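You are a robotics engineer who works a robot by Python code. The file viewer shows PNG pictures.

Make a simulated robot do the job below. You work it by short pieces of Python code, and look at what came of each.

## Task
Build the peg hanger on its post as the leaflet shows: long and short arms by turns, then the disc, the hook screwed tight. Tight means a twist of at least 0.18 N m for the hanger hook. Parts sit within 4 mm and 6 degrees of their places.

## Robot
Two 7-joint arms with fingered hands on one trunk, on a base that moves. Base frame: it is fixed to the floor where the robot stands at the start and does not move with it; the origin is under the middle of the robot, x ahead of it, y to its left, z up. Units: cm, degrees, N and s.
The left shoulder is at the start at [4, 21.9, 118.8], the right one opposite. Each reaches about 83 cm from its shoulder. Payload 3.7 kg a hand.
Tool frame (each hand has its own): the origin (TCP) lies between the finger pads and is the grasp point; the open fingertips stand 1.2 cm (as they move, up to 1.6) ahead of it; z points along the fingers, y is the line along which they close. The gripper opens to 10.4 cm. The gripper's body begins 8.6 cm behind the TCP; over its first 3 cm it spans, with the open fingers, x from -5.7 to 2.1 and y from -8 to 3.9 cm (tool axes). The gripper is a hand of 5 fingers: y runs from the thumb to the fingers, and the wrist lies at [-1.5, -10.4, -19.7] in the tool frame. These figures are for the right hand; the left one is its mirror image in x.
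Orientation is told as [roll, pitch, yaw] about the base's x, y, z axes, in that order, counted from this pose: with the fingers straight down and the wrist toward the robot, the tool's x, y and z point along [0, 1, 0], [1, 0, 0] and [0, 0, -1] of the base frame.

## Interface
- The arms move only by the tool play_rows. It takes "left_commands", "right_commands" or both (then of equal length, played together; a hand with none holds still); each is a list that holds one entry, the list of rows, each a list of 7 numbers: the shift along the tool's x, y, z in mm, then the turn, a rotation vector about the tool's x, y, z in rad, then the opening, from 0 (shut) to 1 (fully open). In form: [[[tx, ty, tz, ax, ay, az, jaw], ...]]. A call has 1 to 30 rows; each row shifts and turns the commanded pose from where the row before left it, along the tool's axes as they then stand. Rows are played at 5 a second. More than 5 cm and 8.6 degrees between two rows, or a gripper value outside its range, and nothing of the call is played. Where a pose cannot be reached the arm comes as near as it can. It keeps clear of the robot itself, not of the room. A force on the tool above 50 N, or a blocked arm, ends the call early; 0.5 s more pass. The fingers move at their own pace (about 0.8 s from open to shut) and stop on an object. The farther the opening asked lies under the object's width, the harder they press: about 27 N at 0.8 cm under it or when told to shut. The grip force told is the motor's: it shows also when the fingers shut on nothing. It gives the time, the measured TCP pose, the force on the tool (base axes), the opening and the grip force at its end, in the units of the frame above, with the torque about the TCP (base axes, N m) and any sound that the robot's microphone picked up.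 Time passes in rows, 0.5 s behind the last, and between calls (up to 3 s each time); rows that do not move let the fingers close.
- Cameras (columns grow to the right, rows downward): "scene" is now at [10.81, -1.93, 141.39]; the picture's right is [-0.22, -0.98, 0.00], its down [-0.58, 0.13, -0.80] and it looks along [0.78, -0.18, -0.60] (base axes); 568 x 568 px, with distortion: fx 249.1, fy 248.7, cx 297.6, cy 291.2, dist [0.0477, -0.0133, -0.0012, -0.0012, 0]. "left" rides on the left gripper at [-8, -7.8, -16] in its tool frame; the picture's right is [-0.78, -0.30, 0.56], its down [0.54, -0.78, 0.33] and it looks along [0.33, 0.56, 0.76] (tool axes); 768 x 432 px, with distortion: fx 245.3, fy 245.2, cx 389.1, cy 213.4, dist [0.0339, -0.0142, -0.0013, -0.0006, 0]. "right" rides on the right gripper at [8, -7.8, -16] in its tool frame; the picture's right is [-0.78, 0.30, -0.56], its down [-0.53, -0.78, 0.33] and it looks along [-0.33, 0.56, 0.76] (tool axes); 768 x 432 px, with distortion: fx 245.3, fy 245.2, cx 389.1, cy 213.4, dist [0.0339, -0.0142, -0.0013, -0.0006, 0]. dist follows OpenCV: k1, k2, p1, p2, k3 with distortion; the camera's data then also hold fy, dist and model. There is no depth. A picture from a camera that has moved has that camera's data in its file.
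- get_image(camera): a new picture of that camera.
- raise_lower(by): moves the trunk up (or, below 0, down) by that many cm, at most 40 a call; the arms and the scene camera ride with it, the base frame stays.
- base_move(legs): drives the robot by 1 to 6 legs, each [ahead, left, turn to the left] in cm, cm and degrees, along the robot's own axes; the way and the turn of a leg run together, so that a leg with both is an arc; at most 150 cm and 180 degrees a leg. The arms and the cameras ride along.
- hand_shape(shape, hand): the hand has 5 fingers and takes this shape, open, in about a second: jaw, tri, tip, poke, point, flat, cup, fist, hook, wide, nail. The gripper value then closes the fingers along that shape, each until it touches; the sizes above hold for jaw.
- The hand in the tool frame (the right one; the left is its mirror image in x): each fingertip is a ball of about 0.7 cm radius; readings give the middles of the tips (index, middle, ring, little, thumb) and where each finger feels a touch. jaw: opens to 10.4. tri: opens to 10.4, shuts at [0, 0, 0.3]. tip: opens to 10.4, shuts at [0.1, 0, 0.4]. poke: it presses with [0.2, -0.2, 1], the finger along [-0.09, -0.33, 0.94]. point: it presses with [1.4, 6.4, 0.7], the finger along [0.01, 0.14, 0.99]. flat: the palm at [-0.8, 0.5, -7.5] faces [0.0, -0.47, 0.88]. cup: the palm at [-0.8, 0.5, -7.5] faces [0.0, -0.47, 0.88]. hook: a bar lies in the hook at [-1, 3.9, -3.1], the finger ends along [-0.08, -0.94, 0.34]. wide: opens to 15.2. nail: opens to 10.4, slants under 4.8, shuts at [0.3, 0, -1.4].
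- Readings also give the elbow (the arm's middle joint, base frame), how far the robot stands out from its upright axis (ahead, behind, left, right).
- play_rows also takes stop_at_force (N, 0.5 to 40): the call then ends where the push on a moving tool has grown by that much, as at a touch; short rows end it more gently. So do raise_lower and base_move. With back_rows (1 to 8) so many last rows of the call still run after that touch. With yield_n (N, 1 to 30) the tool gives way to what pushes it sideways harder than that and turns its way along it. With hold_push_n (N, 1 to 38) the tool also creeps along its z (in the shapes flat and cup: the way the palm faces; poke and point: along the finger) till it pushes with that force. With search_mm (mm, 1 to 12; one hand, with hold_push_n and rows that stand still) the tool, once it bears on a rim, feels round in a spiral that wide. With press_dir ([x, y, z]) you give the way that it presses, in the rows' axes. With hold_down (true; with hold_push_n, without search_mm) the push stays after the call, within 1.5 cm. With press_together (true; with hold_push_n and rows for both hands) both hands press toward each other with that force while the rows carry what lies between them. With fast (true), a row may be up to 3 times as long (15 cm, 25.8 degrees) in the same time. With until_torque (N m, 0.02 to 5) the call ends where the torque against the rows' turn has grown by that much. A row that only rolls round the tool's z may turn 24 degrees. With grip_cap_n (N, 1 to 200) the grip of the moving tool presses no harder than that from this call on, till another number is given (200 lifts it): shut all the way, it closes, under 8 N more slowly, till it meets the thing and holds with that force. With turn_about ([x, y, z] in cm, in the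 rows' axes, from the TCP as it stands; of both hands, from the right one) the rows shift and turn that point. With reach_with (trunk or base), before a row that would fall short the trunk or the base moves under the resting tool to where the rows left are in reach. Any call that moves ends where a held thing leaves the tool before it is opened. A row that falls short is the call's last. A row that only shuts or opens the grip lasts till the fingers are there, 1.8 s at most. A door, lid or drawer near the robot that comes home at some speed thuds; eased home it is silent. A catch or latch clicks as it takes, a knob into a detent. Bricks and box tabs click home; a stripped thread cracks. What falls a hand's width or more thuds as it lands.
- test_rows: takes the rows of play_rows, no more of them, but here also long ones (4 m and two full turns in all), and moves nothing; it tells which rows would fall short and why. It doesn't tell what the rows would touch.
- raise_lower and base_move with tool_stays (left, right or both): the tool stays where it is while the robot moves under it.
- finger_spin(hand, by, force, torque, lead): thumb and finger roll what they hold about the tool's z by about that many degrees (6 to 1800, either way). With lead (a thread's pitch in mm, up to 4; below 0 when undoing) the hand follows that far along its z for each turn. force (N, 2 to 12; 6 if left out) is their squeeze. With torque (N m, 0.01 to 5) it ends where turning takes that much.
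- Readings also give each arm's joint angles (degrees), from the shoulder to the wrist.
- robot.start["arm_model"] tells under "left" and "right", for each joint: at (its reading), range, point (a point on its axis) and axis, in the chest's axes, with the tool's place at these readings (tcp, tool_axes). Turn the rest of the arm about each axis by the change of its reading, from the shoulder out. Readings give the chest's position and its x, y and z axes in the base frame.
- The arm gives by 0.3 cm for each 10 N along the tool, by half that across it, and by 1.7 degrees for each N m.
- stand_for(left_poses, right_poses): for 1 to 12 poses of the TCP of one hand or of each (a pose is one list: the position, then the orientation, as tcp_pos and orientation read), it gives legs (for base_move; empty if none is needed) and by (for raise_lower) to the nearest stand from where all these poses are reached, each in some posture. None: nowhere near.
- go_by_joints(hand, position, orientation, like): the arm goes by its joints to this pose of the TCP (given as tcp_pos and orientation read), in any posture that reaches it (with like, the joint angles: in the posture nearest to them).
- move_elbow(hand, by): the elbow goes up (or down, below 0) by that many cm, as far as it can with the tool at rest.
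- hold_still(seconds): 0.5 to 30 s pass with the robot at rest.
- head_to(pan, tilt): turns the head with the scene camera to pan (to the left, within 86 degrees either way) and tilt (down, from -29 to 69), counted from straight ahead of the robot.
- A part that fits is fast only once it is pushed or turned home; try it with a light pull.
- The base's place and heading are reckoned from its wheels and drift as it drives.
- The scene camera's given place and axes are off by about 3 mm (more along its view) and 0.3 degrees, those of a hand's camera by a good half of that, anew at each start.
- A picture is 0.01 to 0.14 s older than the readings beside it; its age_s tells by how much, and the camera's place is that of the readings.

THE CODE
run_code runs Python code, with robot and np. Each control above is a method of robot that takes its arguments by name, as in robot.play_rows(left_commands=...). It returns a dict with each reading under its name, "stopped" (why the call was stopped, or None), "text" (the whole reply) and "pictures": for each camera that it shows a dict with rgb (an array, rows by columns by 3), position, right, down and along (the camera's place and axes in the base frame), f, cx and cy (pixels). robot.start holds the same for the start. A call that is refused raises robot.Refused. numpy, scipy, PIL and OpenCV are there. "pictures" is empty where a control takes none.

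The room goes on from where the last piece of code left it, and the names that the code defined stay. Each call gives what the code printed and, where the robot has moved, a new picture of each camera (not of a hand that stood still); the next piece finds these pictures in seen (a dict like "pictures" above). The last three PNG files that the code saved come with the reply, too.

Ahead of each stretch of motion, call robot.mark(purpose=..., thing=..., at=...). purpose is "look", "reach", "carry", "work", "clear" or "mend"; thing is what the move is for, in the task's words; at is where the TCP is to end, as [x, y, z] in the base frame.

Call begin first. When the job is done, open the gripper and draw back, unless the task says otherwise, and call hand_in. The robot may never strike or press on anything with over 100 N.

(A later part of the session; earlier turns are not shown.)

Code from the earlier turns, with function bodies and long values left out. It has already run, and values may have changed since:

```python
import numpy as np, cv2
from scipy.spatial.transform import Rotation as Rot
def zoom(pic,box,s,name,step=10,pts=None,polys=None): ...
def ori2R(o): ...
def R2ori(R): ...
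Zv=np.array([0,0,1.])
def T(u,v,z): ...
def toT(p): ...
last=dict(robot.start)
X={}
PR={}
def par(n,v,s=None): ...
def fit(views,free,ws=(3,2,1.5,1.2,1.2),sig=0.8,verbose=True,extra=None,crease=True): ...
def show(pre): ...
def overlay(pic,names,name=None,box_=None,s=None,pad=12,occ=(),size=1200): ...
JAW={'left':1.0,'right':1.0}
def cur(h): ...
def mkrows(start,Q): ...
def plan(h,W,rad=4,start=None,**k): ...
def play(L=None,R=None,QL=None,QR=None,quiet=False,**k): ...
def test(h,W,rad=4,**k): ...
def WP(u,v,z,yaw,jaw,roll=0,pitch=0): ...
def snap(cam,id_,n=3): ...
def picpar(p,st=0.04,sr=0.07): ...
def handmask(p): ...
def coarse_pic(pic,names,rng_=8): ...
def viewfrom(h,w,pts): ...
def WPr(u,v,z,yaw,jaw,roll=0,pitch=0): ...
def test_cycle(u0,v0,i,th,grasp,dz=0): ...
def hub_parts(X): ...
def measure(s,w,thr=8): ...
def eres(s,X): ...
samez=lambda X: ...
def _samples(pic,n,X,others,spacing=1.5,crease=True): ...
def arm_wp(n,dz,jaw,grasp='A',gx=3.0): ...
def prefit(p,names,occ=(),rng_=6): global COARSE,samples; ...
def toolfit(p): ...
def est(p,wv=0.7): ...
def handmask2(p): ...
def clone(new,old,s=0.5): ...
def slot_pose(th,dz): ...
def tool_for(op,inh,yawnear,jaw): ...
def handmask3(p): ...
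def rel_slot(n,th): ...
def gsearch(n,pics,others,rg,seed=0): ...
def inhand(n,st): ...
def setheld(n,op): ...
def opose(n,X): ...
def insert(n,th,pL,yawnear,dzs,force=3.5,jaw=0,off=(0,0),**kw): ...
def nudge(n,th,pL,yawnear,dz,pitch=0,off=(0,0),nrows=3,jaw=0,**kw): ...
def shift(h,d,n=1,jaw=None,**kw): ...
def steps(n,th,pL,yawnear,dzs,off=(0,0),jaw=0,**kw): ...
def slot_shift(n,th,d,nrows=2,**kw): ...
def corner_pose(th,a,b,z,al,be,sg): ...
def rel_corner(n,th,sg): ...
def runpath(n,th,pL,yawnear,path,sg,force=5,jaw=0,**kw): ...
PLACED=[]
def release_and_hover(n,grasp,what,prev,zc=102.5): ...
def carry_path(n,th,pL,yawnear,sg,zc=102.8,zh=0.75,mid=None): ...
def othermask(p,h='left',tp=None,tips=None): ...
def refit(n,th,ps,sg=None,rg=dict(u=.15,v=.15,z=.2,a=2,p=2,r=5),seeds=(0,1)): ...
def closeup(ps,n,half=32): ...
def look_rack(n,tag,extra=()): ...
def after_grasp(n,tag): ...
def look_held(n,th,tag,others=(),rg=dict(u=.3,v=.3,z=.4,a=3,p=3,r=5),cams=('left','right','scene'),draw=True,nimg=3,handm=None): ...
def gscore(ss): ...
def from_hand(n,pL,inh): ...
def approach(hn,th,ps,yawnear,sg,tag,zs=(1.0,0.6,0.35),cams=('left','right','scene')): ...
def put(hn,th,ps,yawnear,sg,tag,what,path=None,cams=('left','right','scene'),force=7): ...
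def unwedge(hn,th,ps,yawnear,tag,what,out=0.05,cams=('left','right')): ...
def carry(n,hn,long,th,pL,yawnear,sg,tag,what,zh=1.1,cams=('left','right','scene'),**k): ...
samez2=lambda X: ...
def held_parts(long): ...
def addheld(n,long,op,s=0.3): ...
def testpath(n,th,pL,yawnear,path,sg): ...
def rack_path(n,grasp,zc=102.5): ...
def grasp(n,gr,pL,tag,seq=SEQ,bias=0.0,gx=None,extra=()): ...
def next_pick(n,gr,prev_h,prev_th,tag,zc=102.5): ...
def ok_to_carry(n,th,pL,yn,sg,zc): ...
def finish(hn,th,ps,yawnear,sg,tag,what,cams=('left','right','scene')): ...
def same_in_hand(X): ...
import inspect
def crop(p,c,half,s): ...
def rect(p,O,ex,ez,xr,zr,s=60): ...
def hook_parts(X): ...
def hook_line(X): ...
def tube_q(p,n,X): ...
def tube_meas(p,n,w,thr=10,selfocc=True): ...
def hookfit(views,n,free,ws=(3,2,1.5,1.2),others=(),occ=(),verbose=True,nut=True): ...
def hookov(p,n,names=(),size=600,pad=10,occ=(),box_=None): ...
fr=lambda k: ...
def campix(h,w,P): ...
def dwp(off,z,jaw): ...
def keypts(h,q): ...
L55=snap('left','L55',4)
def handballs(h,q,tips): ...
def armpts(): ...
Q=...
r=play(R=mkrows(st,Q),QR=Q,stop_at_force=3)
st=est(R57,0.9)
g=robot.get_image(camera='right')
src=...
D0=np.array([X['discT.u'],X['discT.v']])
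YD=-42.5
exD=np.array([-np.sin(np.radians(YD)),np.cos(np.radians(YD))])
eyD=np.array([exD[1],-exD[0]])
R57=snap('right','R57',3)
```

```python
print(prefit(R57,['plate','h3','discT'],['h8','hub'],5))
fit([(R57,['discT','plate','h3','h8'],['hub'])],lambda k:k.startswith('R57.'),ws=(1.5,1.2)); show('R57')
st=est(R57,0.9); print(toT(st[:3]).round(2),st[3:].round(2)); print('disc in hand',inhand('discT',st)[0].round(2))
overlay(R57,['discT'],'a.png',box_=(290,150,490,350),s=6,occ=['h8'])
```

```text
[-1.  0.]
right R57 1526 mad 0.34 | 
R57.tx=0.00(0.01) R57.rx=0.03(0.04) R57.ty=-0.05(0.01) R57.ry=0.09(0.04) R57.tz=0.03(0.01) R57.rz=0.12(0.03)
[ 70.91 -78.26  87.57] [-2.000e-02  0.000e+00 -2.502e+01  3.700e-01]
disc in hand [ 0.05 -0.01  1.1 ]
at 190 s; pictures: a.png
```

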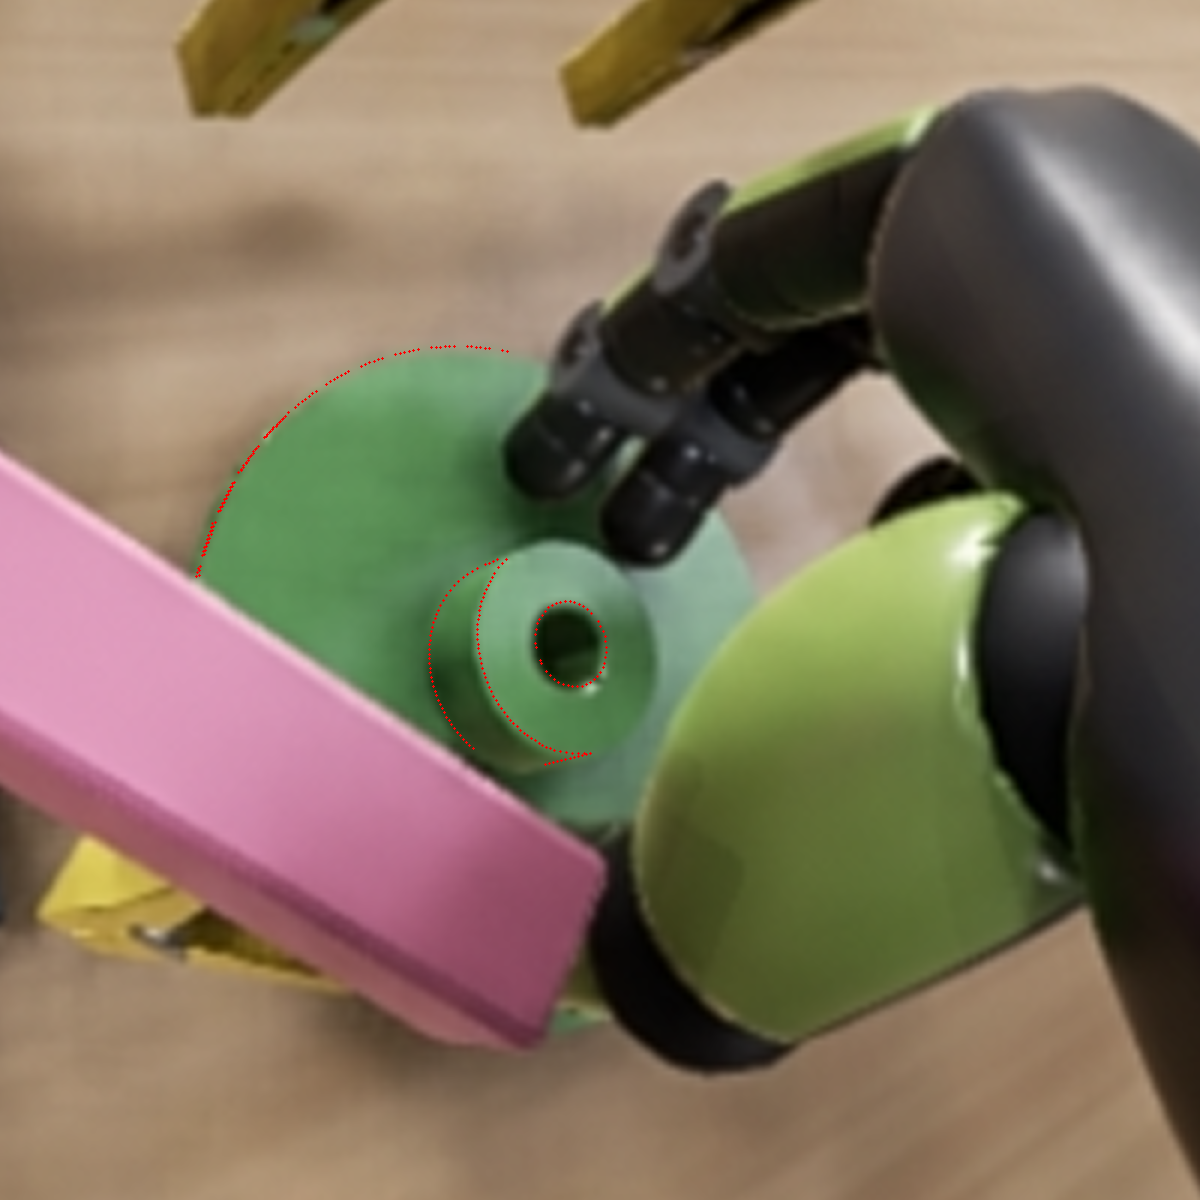

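```python
r=play(R=[[0,0,0,0,0,0,0.0]],grip_cap_n=15)
print(last['right_fingertips'])
R58=snap('right','R58',3); picpar(R58,0.1,0.12); handmask(R58)
print(prefit(R58,['plate','h3'],['h8','hub'],4))
clone('disc','discT',0.3); par('disc.p',0,2); par('disc.r',0,2); PR['disc.z']=(X['disc.z'],0.05); PR['disc.a']=(0,0.01)
fit([(R58,['disc','plate','h3','h8'],['hub'])],lambda k:k.startswith(('R58.','disc.')),ws=(1.5,1.2)); show('R58'); show('disc.')
st=est(R58,0.9); print(toT(st[:3]).round(2),st[3:].round(2)); print('disc in hand',inhand('disc',st)[0].round(2))
overlay(R58,['disc'],'a.png',box_=(290,150,490,350),s=6,occ=['h8'])
```

```text
t 191.3 stopped: None
right T [ 70.8  -78.08  87.5 ] ori [-0.2, 0.0, -25.2] F [0.0, 0.3, 0.4] M [0.04, 0.02, 0.0] w 2.13 g 8.3 q [80.3, 41.6, -103.1, 123.5, -136.5, 100.9, -52.7]
  > left_mean force: [-0.03, 0.32, -0.24]
  > right_mean force: [0.01, -0.07, 0.6]
  > right_touch: [[0.77, 1.03, 0.44], [-0.77, 1.17, 0.44], -, -, [0.09, -1.58, 0.54]]
  > right joints allow a turn about the tool's z of: [260.0, -90.0]
[[0.97, 1.45, 0.45], [-0.81, 1.8, 0.37], [-2.54, -0.61, -5.43], [-3.57, -0.81, -6.28], [-0.01, -2.16, 0.25]]
[1.  1.5]
right R58 1478 mad 0.34 | 
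R58.tx=0.05(0.01) R58.rx=0.02(0.04) R58.ty=-0.01(0.01) R58.ry=0.07(0.04) R58.tz=0.02(0.01) R58.rz=0.21(0.03)
disc.u=70.84(0.03) disc.v=-78.23(0.04) disc.z=86.45(0.05) disc.a=-0.00(0.01) disc.p=1.80(1.45) disc.r=-0.86(1.67)
[ 70.91 -78.18  87.61] [-5.000e-02  2.000e-02 -2.506e+01  0.000e+00]
disc in hand [-0.09 -0.02  1.16]
at 191 s; pictures: scene, right, a.png
```

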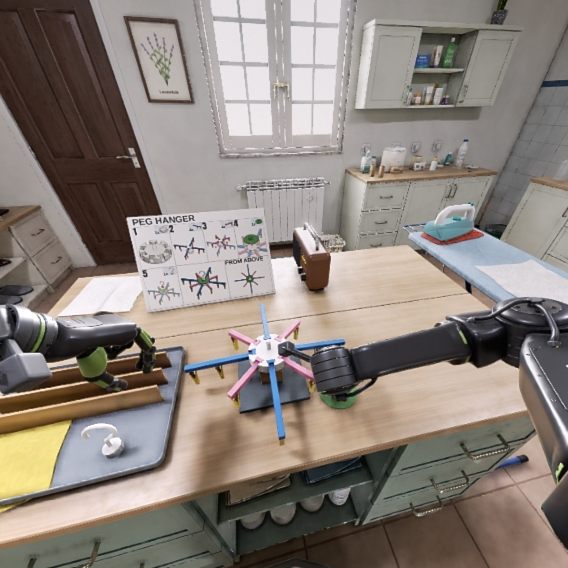

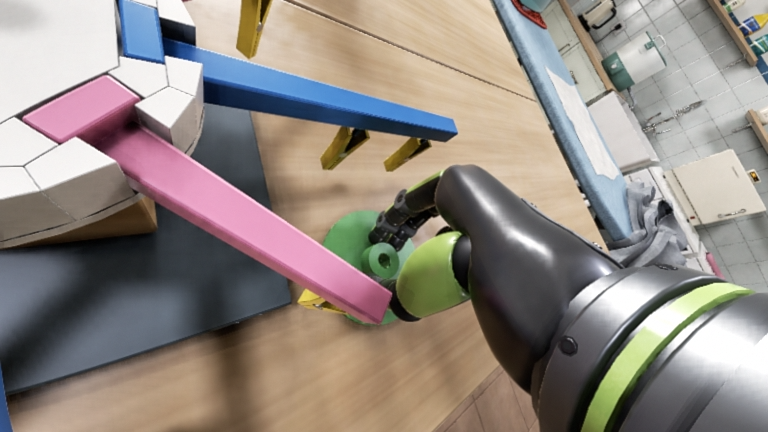

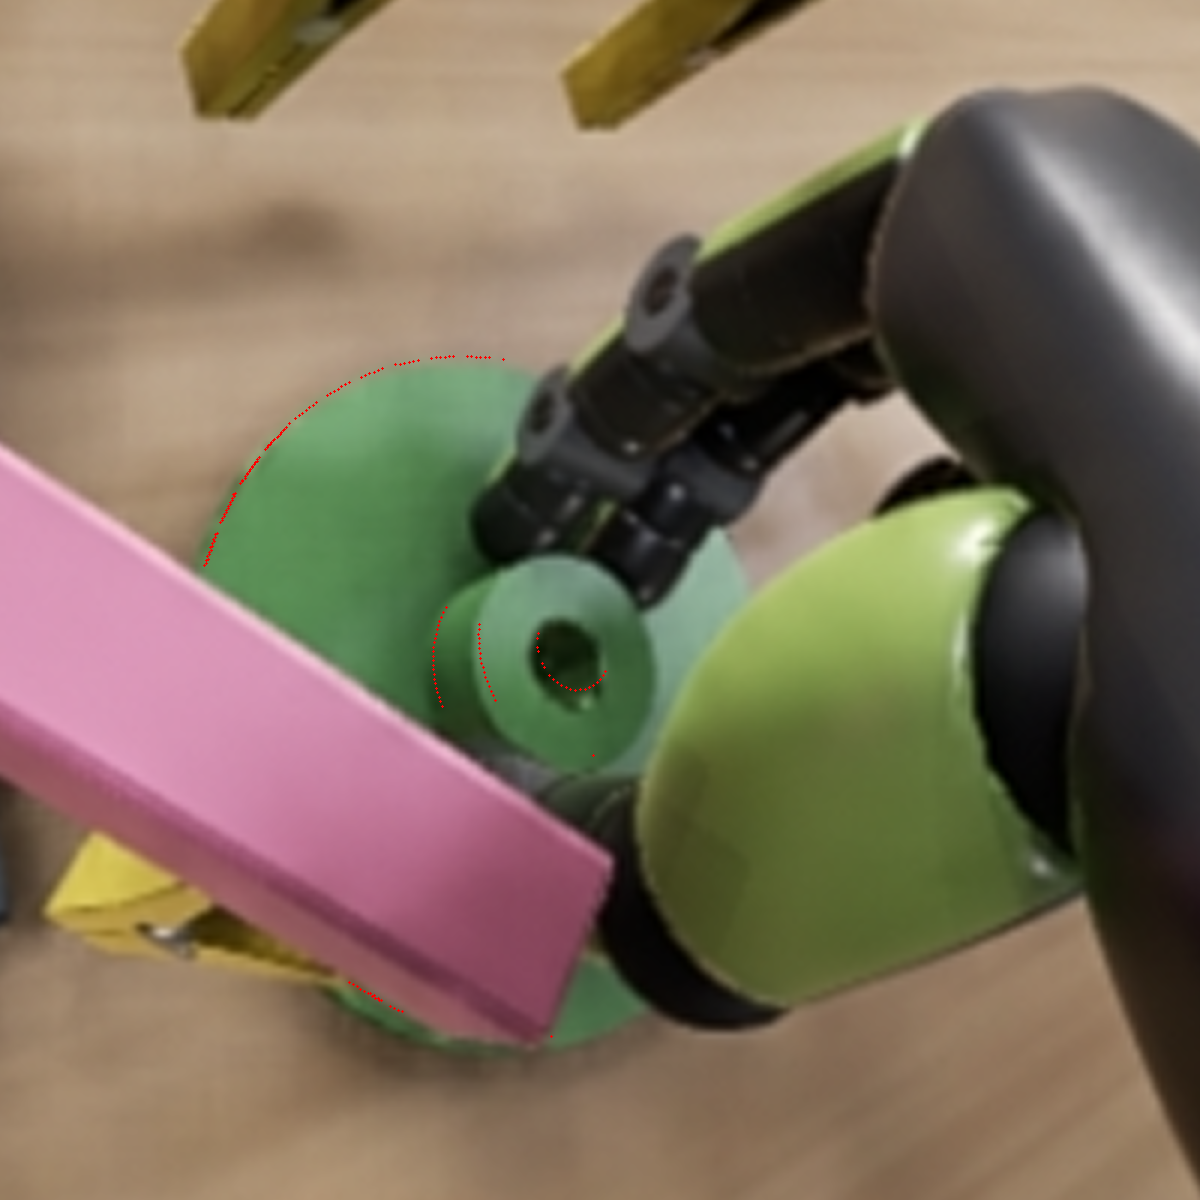

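```python
def greenmask(p,poly=None):
    m=np.zeros(p['rgb'].shape[:2],np.uint8)
    P=[(432,165),(480,158),(620,255),(768,280),(768,432),(530,432),(520,390),(480,340),(465,310),(420,326),(400,322),(388,312),(366,300),(361,285),(364,273),(372,275),(385,281),(395,277),(401,262),(412,250),(402,250),(398,253),(392,244),(384,240),(374,245),(366,238),(373,217),(395,186)]
    cv2.fillPoly(m,[np.array(P,np.int32)],1); p['mask']=m>0
greenmask(R58)
print(gsearch('disc',[R58],['disc','h8'],dict(u=.4,v=.4,z=.15,p=6,r=6)))
PR['disc.u']=(X['disc.u'],1);PR['disc.v']=(X['disc.v'],1);PR['disc.z']=(86.5,0.1);PR['disc.p']=(0,4);PR['disc.r']=(0,4)
fit([(R58,['disc'],['hub','h8'])],lambda k:k.startswith('disc.'),ws=(1.5,1.2)); show('disc.')
ih=inhand('disc',st); print('disc in hand',ih[0].round(2),'axis',ih[1][:,2].round(3))
overlay(R58,['disc'],'a.png',box_=(290,150,490,350),s=6,occ=['h8'])
L58=snap('left','L58',3); picpar(L58,0.1,0.12); S58=snap('scene','S58',3); picpar(S58,0.1,0.12)
zoom(L58,(500,0,660,120),8,'b.png',step=0)
```

```text
(785, 971)
right R58 144 mad 0.20 | 
disc.u=70.73(0.01) disc.v=-78.06(0.03) disc.z=86.48(0.04) disc.a=0.00(0.01) disc.p=0.17(0.81) disc.r=-0.51(0.93)
disc in hand [-0.03 -0.22  1.13] axis [ 0.008 -0.004 -1.   ]
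at 191 s; pictures: a.png, b.png
```

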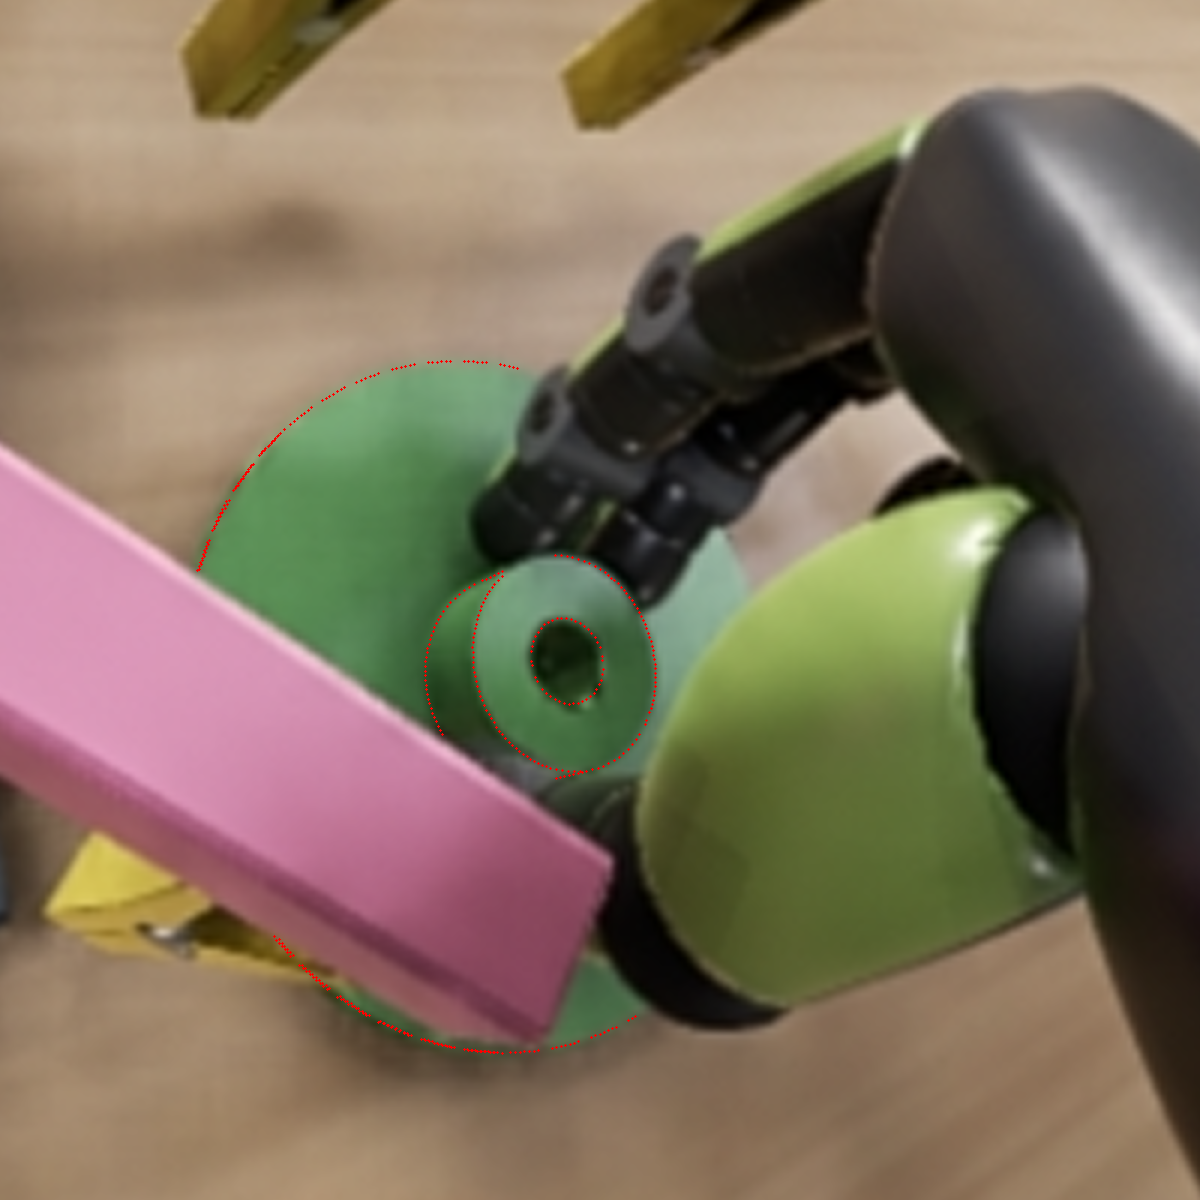

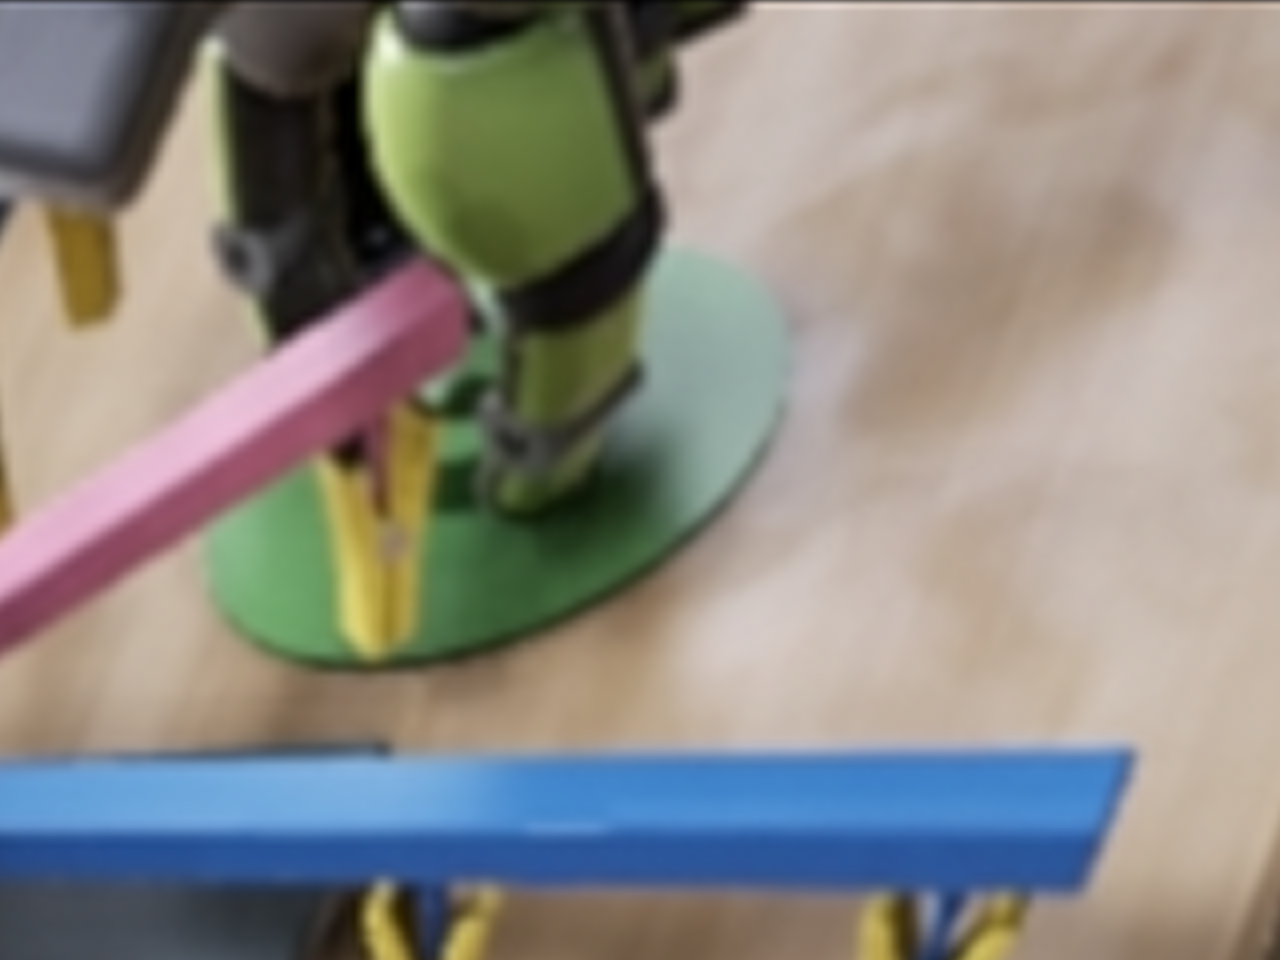

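```python
robot.mark(purpose='carry',thing='disc',at=T(78.04,-63.24,97.9).round(1).tolist())
inhD=inhand('disc',st)
Q=np.array([dwp(o,z,0) for o,z in ((0.05,87.9),(0.4,88.6),(1.1,89.4),(1.7,90.0),(2.0,90.3))])
r=play(R=mkrows(st,Q),QR=Q)
print(last['right_fingertips'])
def look_disc(tag,stat,occ=(),inh=None,left=False):
    p=snap('right','R'+tag,3); picpar(p,0.1,0.12); greenmask(p)
    c=cur('right'); Rt=ori2R(c[3:6]); ih=inh or inhD; setheld('disc',(c[:3]+[0,0,0.08]+Rt@ih[0],Rt@ih[1])); 
    print(prefit(p,stat,['disc']+list(occ),5)); st=est(p,1.0); Rt=ori2R(st[3:6]); setheld('disc',(st[:3]+Rt@ih[0],Rt@ih[1])); PR['disc.a']=(X['disc.a'],0.01)
    ps=[p]
    if left:
        q=snap('left','L'+tag,3); picpar(q,0.1,0.12); othermask(q,'right'); q['mask']|=L55['mask']; print(prefit(q,stat,['disc']+list(occ),3)); ps.append(q)
    print(gsearch('disc',ps,['disc']+list(occ),dict(u=.25,v=.25,z=.25,p=5,r=5)))
    for k,s in (('u',1),('v',1),('z',.3),('p',4),('r',4)): PR['disc.'+k]=(X['disc.'+k],s)
    ids=[q['id'] for q in ps]
    fit([(q,['disc']+stat,occ) for q in ps],lambda k:k.split('.')[0] in ['disc']+ids,ws=(1.5,1.2)); show('disc.')
    st=est(p,0.9); ih=inhand('disc',st); print('tool',toT(st[:3]).round(2),st[3:6].round(2),'disc in hand',ih[0].round(2),'axis',ih[1][:,2].round(3))
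    return ps,st,ih
ps,st,ih=look_disc('59',['plate','h3','h8'],['hub','h8'])
overlay(ps[0],['disc'],'a.png',box_=(290,150,490,350),s=6,occ=['h8'])
```

```text
t 192.8 stopped: None
right T [ 69.49 -79.66  90.21] ori [-0.1, -0.1, -25.2] F [-0.4, -1.0, 0.4] M [0.04, -0.01, -0.03] w 2.0 g 12.6 q [83.0, 45.9, -101.6, 129.0, -134.0, 103.0, -53.7]
  > right_touch: [[0.47, 1.08, 0.41], [-0.75, 1.37, 0.41], -, -, [0.02, -1.26, 0.39]]
  > right joints allow a turn about the tool's z of: [260.0, -90.0]
[[0.85, 1.61, 0.34], [-0.81, 1.8, 0.37], [-2.52, -0.5, -6.49], [-3.72, -0.59, -7.0], [0.0, -1.83, 0.22]]
[2. 1.]
(1456, 1751)
right R59 1737 mad 0.26 | 
disc.u=69.42(0.01) disc.v=-79.70(0.03) disc.z=89.07(0.05) disc.a=-0.14(0.01) disc.p=1.75(0.62) disc.r=0.17(0.97)
tool [ 69.57 -79.71  90.2 ] [ -0.     0.11 -25.2 ] disc in hand [-0.1  -0.11  1.13] axis [ 0.018  0.023 -1.   ]
at 193 s; pictures: scene, right, a.png
```

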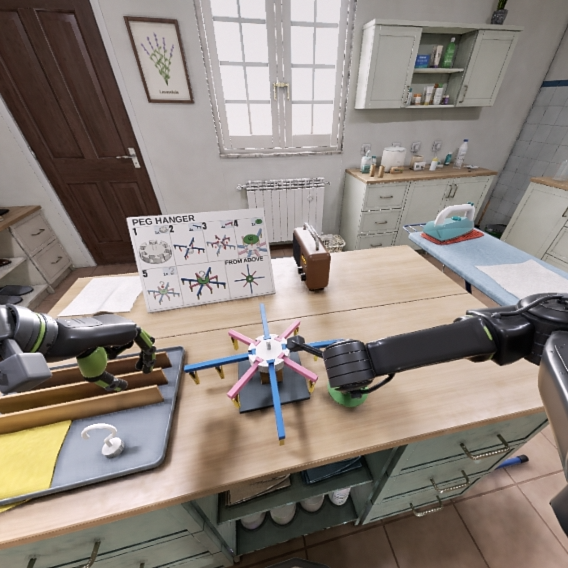

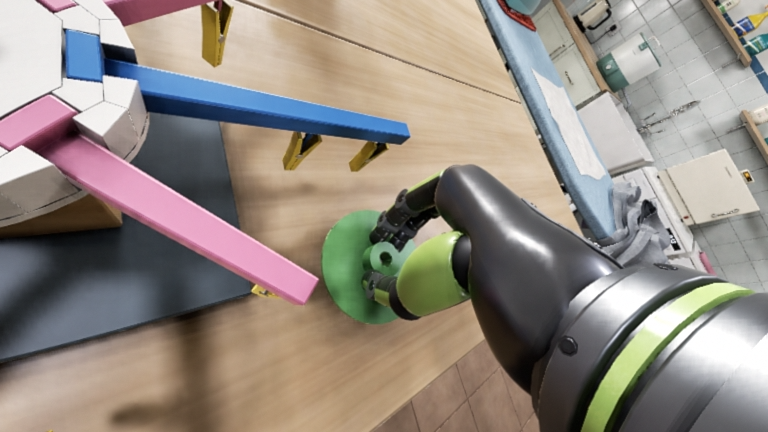

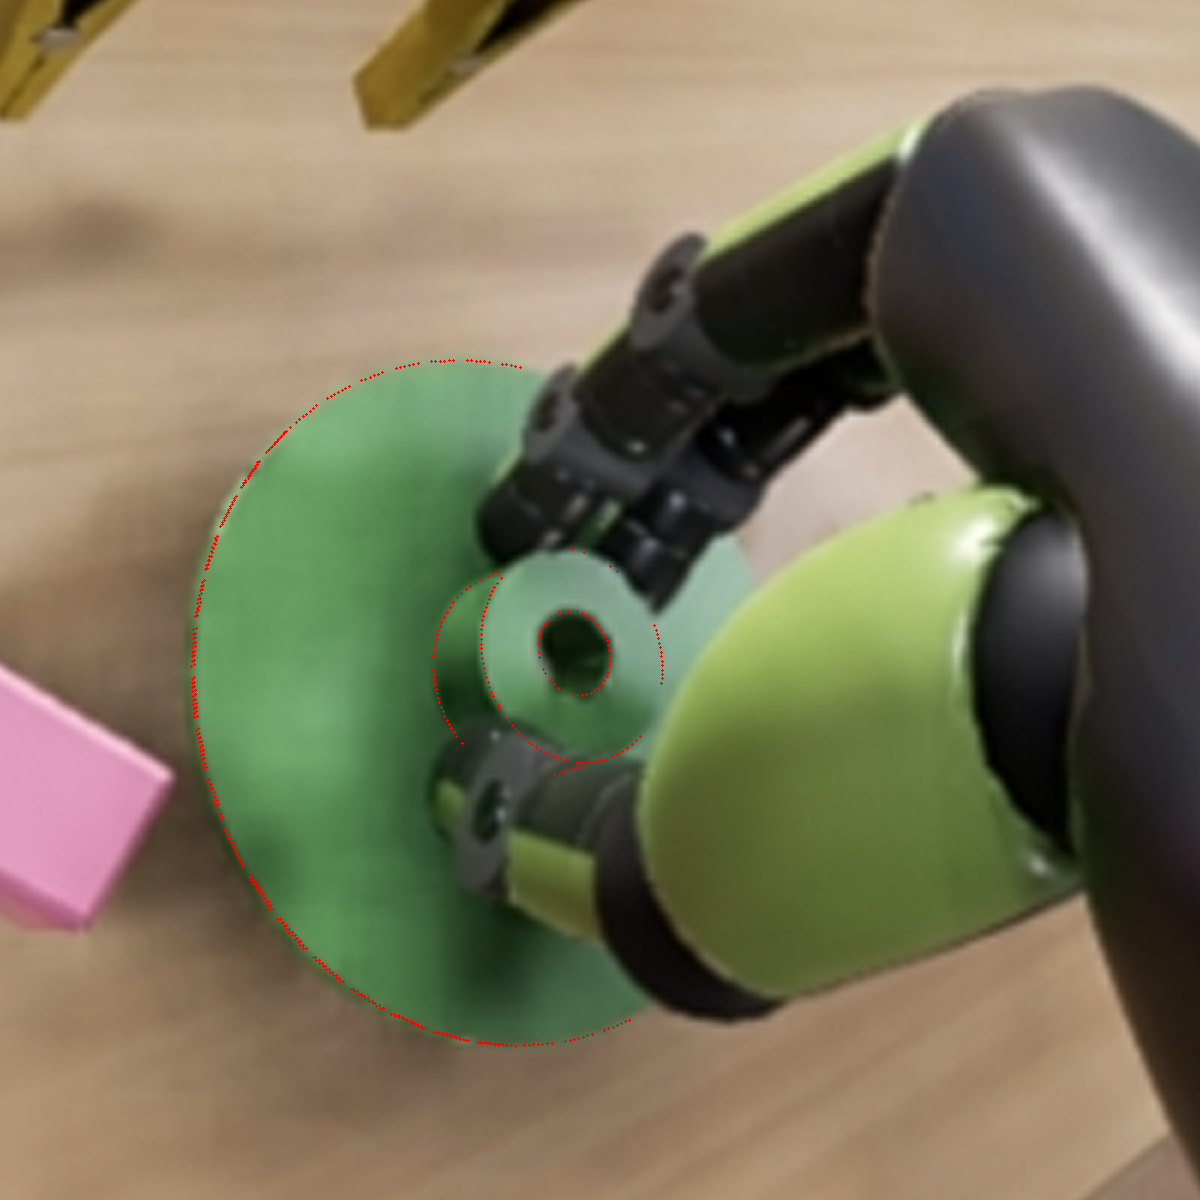

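```python
inhD=ih
HUB=np.array([X['hub.u'],X['hub.v']]); ZS=X['hub.z']+X['usH']
def disc_tool(du,dv,zb,yaw,ih,level=0.0):
    w=WP(0,0,0,yaw,0); R=ori2R(w[3:6])
    ax=R@ih[1][:,2]; rv=np.cross(ax,Zv)*level; R=Rot.from_rotvec(rv).as_matrix()@R; o=R2ori(R); o[2]+=360*np.round((w[5]-o[2])/360)
    return np.r_[T(HUB[0]+du,HUB[1]+dv,zb)-R@ih[0],o,0]
YP=0
tg=disc_tool(0,0,ZS+0.9,YP,inhD,0.6); w1=tg.copy(); w1[2]=103.3
W=[dwp(2.6,102.5,0),w1,tg]
t_=test('right',W+[disc_tool(0,0,X['hub.z'],YP,inhD)],[4,2,0.1],start=st)
rows,Q=plan('right',W,[4,2],start=st,v=3.0,w=7)
for q in Q: print(toT(q[:3]).round(1),round(q[5]-17.4),end=' | ')
if 'every row' in t_['text']:
    r=play(R=rows,QR=Q)
    ps,st,ih=look_disc('60',['hub','plate']+PLACED,['hub'],left=True)
    print('disc - stud',(X['disc.u']-HUB[0]).round(3),(X['disc.v']-HUB[1]).round(3),(X['disc.z']-ZS).round(3))
    overlay(ps[0],['disc','hub']+PLACED,'a.png',box_=(230,130,490,390),s=5); overlay(ps[1],['disc','hub'],'b.png',occ=PLACED,size=1000)
```

```text
13 rows: every row is in reach
[ 69.6 -79.7  90.7] -43 | [ 69.5 -79.8  92.4] -43 | [ 69.4 -79.9  95.1] -43 | [ 69.3 -80.   97.9] -43 | [ 69.4 -79.7 100.6] -42 | [ 70.3 -78.  102.4] -37 | [ 71.6 -75.6 102.7] -31 | [ 72.9 -73.2 102.8] -25 | [ 74.1 -70.7 102.9] -19 | [ 75.4 -68.3 103.1] -13 | [ 76.7 -65.9 103.2] -7 | [ 77.8 -63.9 103. ] -2 | [ 78.1 -63.2 102. ] 0 | [ 78.1 -63.2 101.5] 0 | t 196.0 stopped: None
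right T [ 77.93 -63.05 101.35] ori [0.5, -1.1, 17.2] F [0.0, 0.0, -0.1] M [0.0, 0.01, -0.02] w 2.08 g 10.9 q [100.8, 26.9, -98.0, 111.1, -120.5, 80.4, -91.3]
  > right_touch: [[0.46, 1.12, 0.32], [-0.92, 1.3, 0.42], -, -, [0.0, -1.41, 0.31]]
  > right joints allow a turn about the tool's z of: [300.0, -50.0]
[0.  0.5]
[ 1.  -0.5]
(3568, 3598)
right R60 2106 mad 0.21 | left L60 1816 mad 0.18 | 
disc.u=78.14(0.01) disc.v=-63.15(0.01) disc.z=100.35(0.02) disc.a=42.32(0.01) disc.p=-1.03(0.35) disc.r=-0.02(0.28)
tool [ 78.19 -63.04 101.51] [ 0.45 -1.16 17.27] disc in hand [-0.12 -0.08  1.16] axis [-0.004  0.007 -1.   ]
disc - stud 0.097 0.09 0.862
at 196 s; pictures: scene, right, a.png, b.png
```

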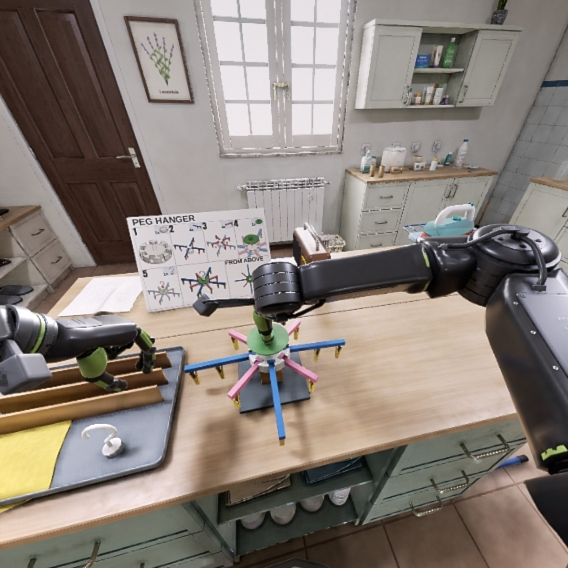

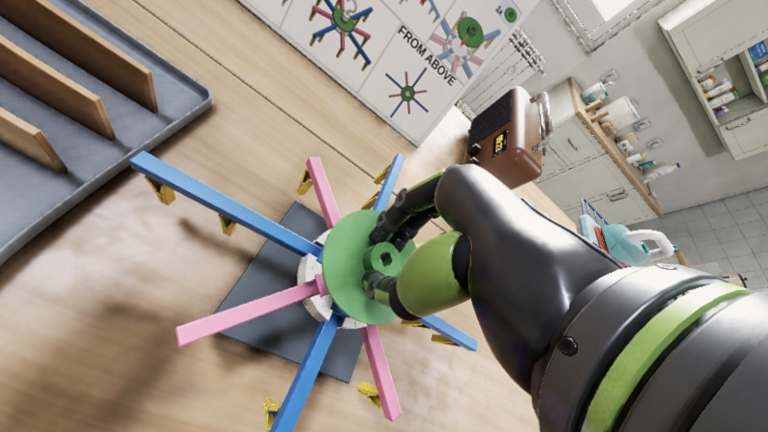

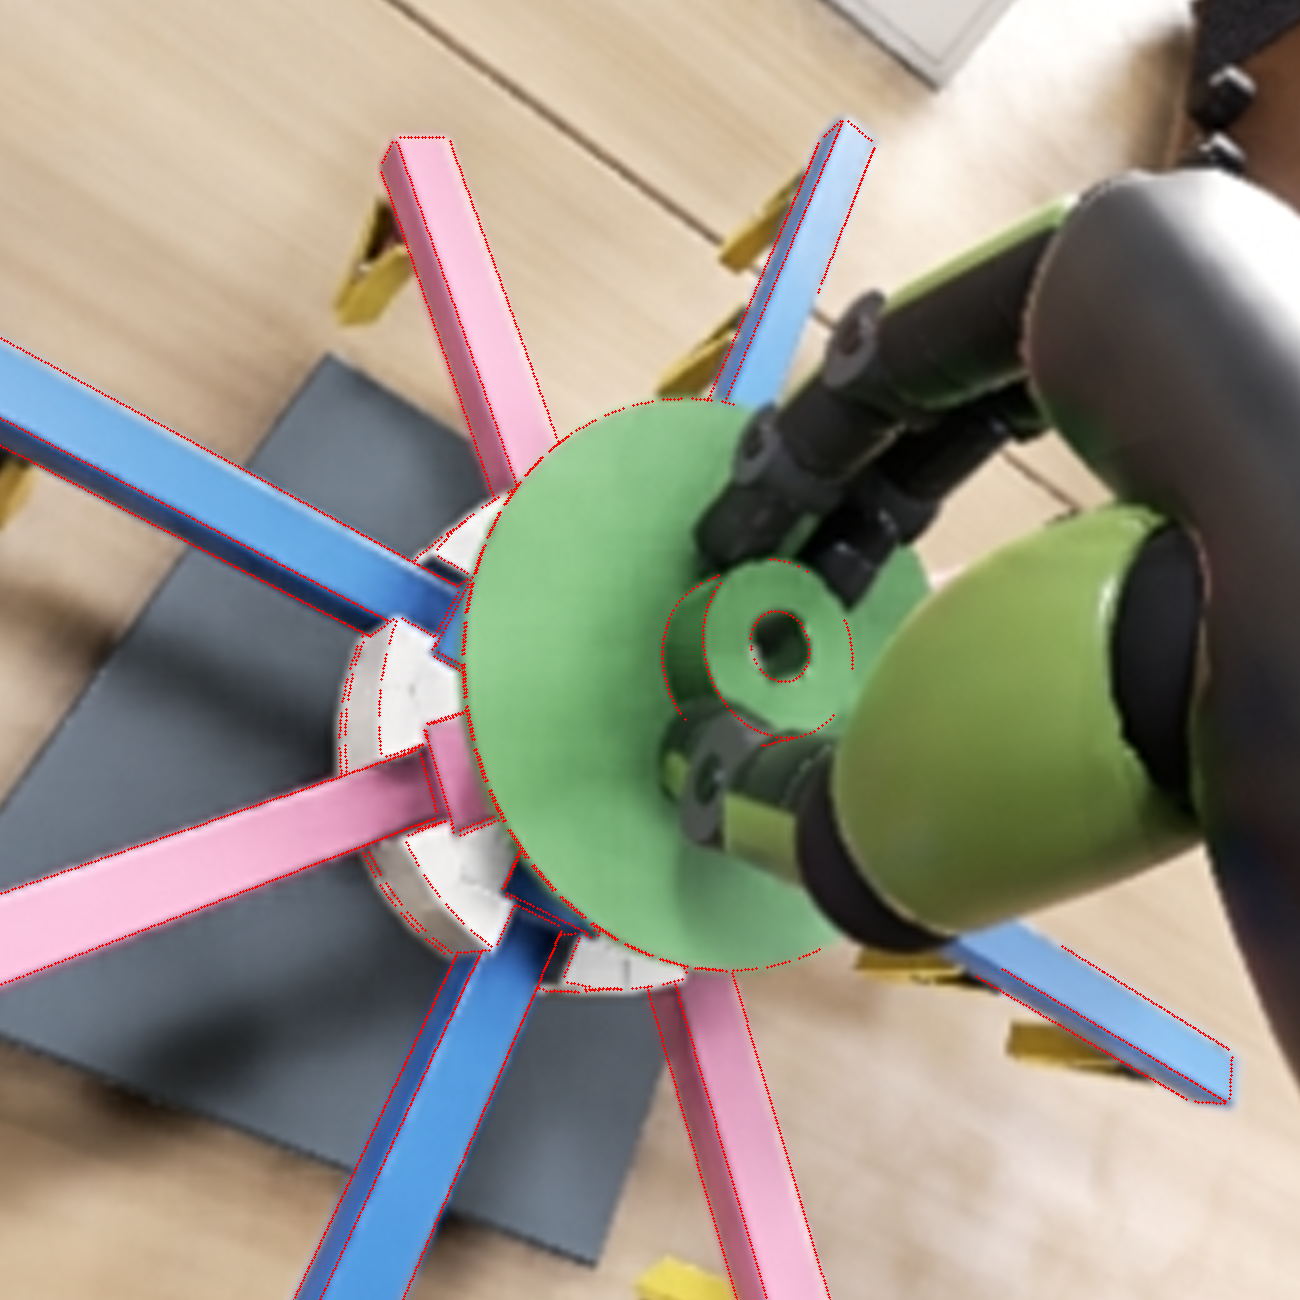

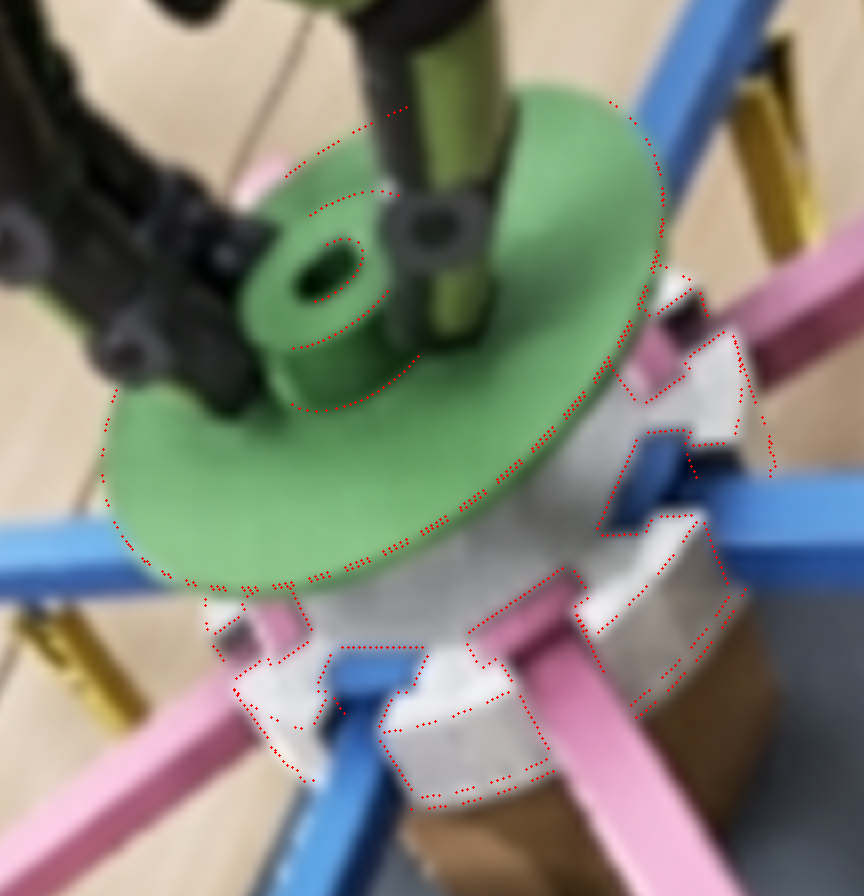

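```python
inhD=ih
Q=np.array([disc_tool(0,0,ZS+z,YP,inhD,1) for z in (0.62,0.4,0.33)])
r=play(R=mkrows(st,Q),QR=Q)
ps,st,ih=look_disc('61',['hub','plate']+PLACED,['hub'],left=True)
print('disc - stud',(X['disc.u']-HUB[0]).round(3),(X['disc.v']-HUB[1]).round(3),(X['disc.z']-ZS).round(3))
```

```text
t 197.1 stopped: None
right T [ 78.04 -63.07 101.03] ori [0.1, -0.4, 17.2] F [-0.3, 0.1, 0.0] M [0.0, 0.02, -0.03] w 2.14 g 10.5 q [100.6, 26.8, -98.2, 110.8, -120.2, 80.5, -91.6]
  > right_touch: [[0.53, 1.2, 0.38], [-0.96, 1.34, 0.39], -, -, [-0.15, -1.28, 0.28]]
  > right joints allow a turn about the tool's z of: [300.0, -50.0]
[0. 0.]
[ 0.  -1.5]
(3503, 3610)
right R61 2145 mad 0.22 | left L61 1805 mad 0.18 | 
disc.u=78.04(0.01) disc.v=-63.28(0.01) disc.z=99.93(0.02) disc.a=42.18(0.01) disc.p=0.33(0.35) disc.r=-0.26(0.27)
tool [ 78.17 -63.14 101.01] [-0.13 -0.44 17.15] disc in hand [-0.14 -0.14  1.08] axis [ 0.005  0.009 -1.   ]
disc - stud -0.008 -0.037 0.443
at 197 s; pictures: scene, right
```

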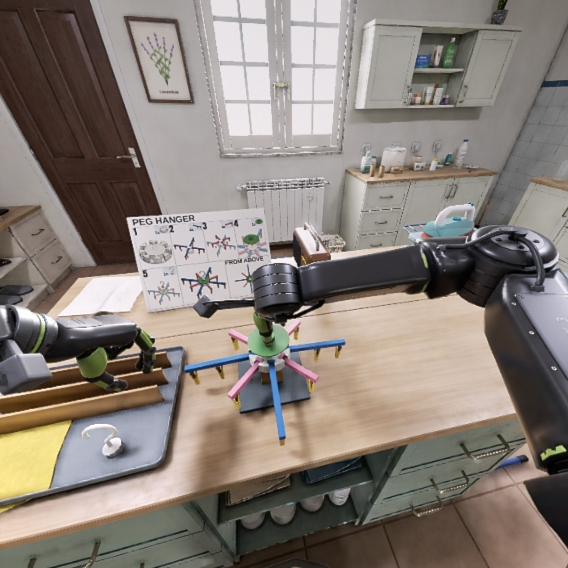

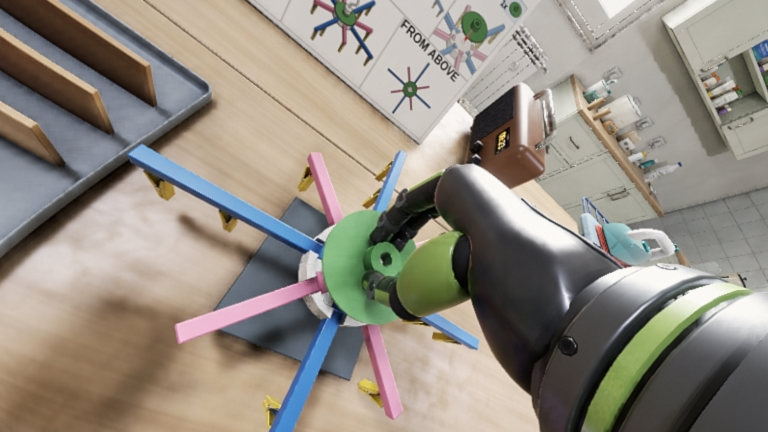

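```python
inhD=ih
Q=np.array([disc_tool(0,-0.01,ZS+z,YP,inhD,0.5) for z in (0.3,0.16,0.03,-0.12,-0.35,-0.7,-1.15,-1.6,-2.0,-2.3,-2.48,-2.6,-2.7,-2.8)])
r=play(R=mkrows(st,Q),QR=Q,stop_at_force=4)
ps,st,ih=look_disc('62',['hub','plate']+PLACED,['hub'],left=True)
print('disc - stud',(X['disc.u']-HUB[0]).round(3),(X['disc.v']-HUB[1]).round(3),(X['disc.z']-ZS).round(3),'over hub',round(X['disc.z']-X['hub.z'],3))
overlay(ps[0],['disc','hub'],'a.png',box_=(290,180,450,340),s=7,occ=PLACED); overlay(ps[1],['disc','hub'],'b.png',occ=PLACED,size=1000)
```

```text
t 200.1 stopped: stopped in row 13 (right hand): the force on the tool changed by as much as was asked; the commanded pose now lies on the row's line, as far along as the tool got
right T [ 77.73 -63.15  98.1 ] ori [0.2, 0.2, 17.8] F [-0.7, 1.1, 2.1] M [0.02, 0.02, 0.0] w 2.05 g 15.2 q [97.6, 26.9, -100.0, 110.8, -123.3, 78.5, -90.7]
  > right_touch: [[0.41, 1.09, 0.32], [-0.77, 1.3, 0.42], -, -, [-0.01, -1.4, 0.52]]
  > right joints allow a turn about the tool's z of: [300.0, -50.0]
  > stopped in row 13 (right hand): the force on the tool changed by as much as was asked; the commanded pose now lies on the row's line, as far along as the tool got
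[-0.5  0.5]
[ 0.  -1.5]
(3329, 3518)
right R62 2041 mad 0.23 | left L62 1640 mad 0.22 | 
disc.u=77.97(0.01) disc.v=-63.28(0.01) disc.z=97.18(0.04) disc.a=42.79(0.01) disc.p=1.66(0.52) disc.r=-5.23(0.67)
tool [ 78.07 -63.16  98.23] [-0.09  0.19 17.78] disc in hand [-0.13 -0.09  1.05] axis [ 0.085 -0.043 -0.995]
disc - stud -0.07 -0.042 -2.309 over hub 0.449
at 200 s; pictures: scene, right, a.png, b.png
```

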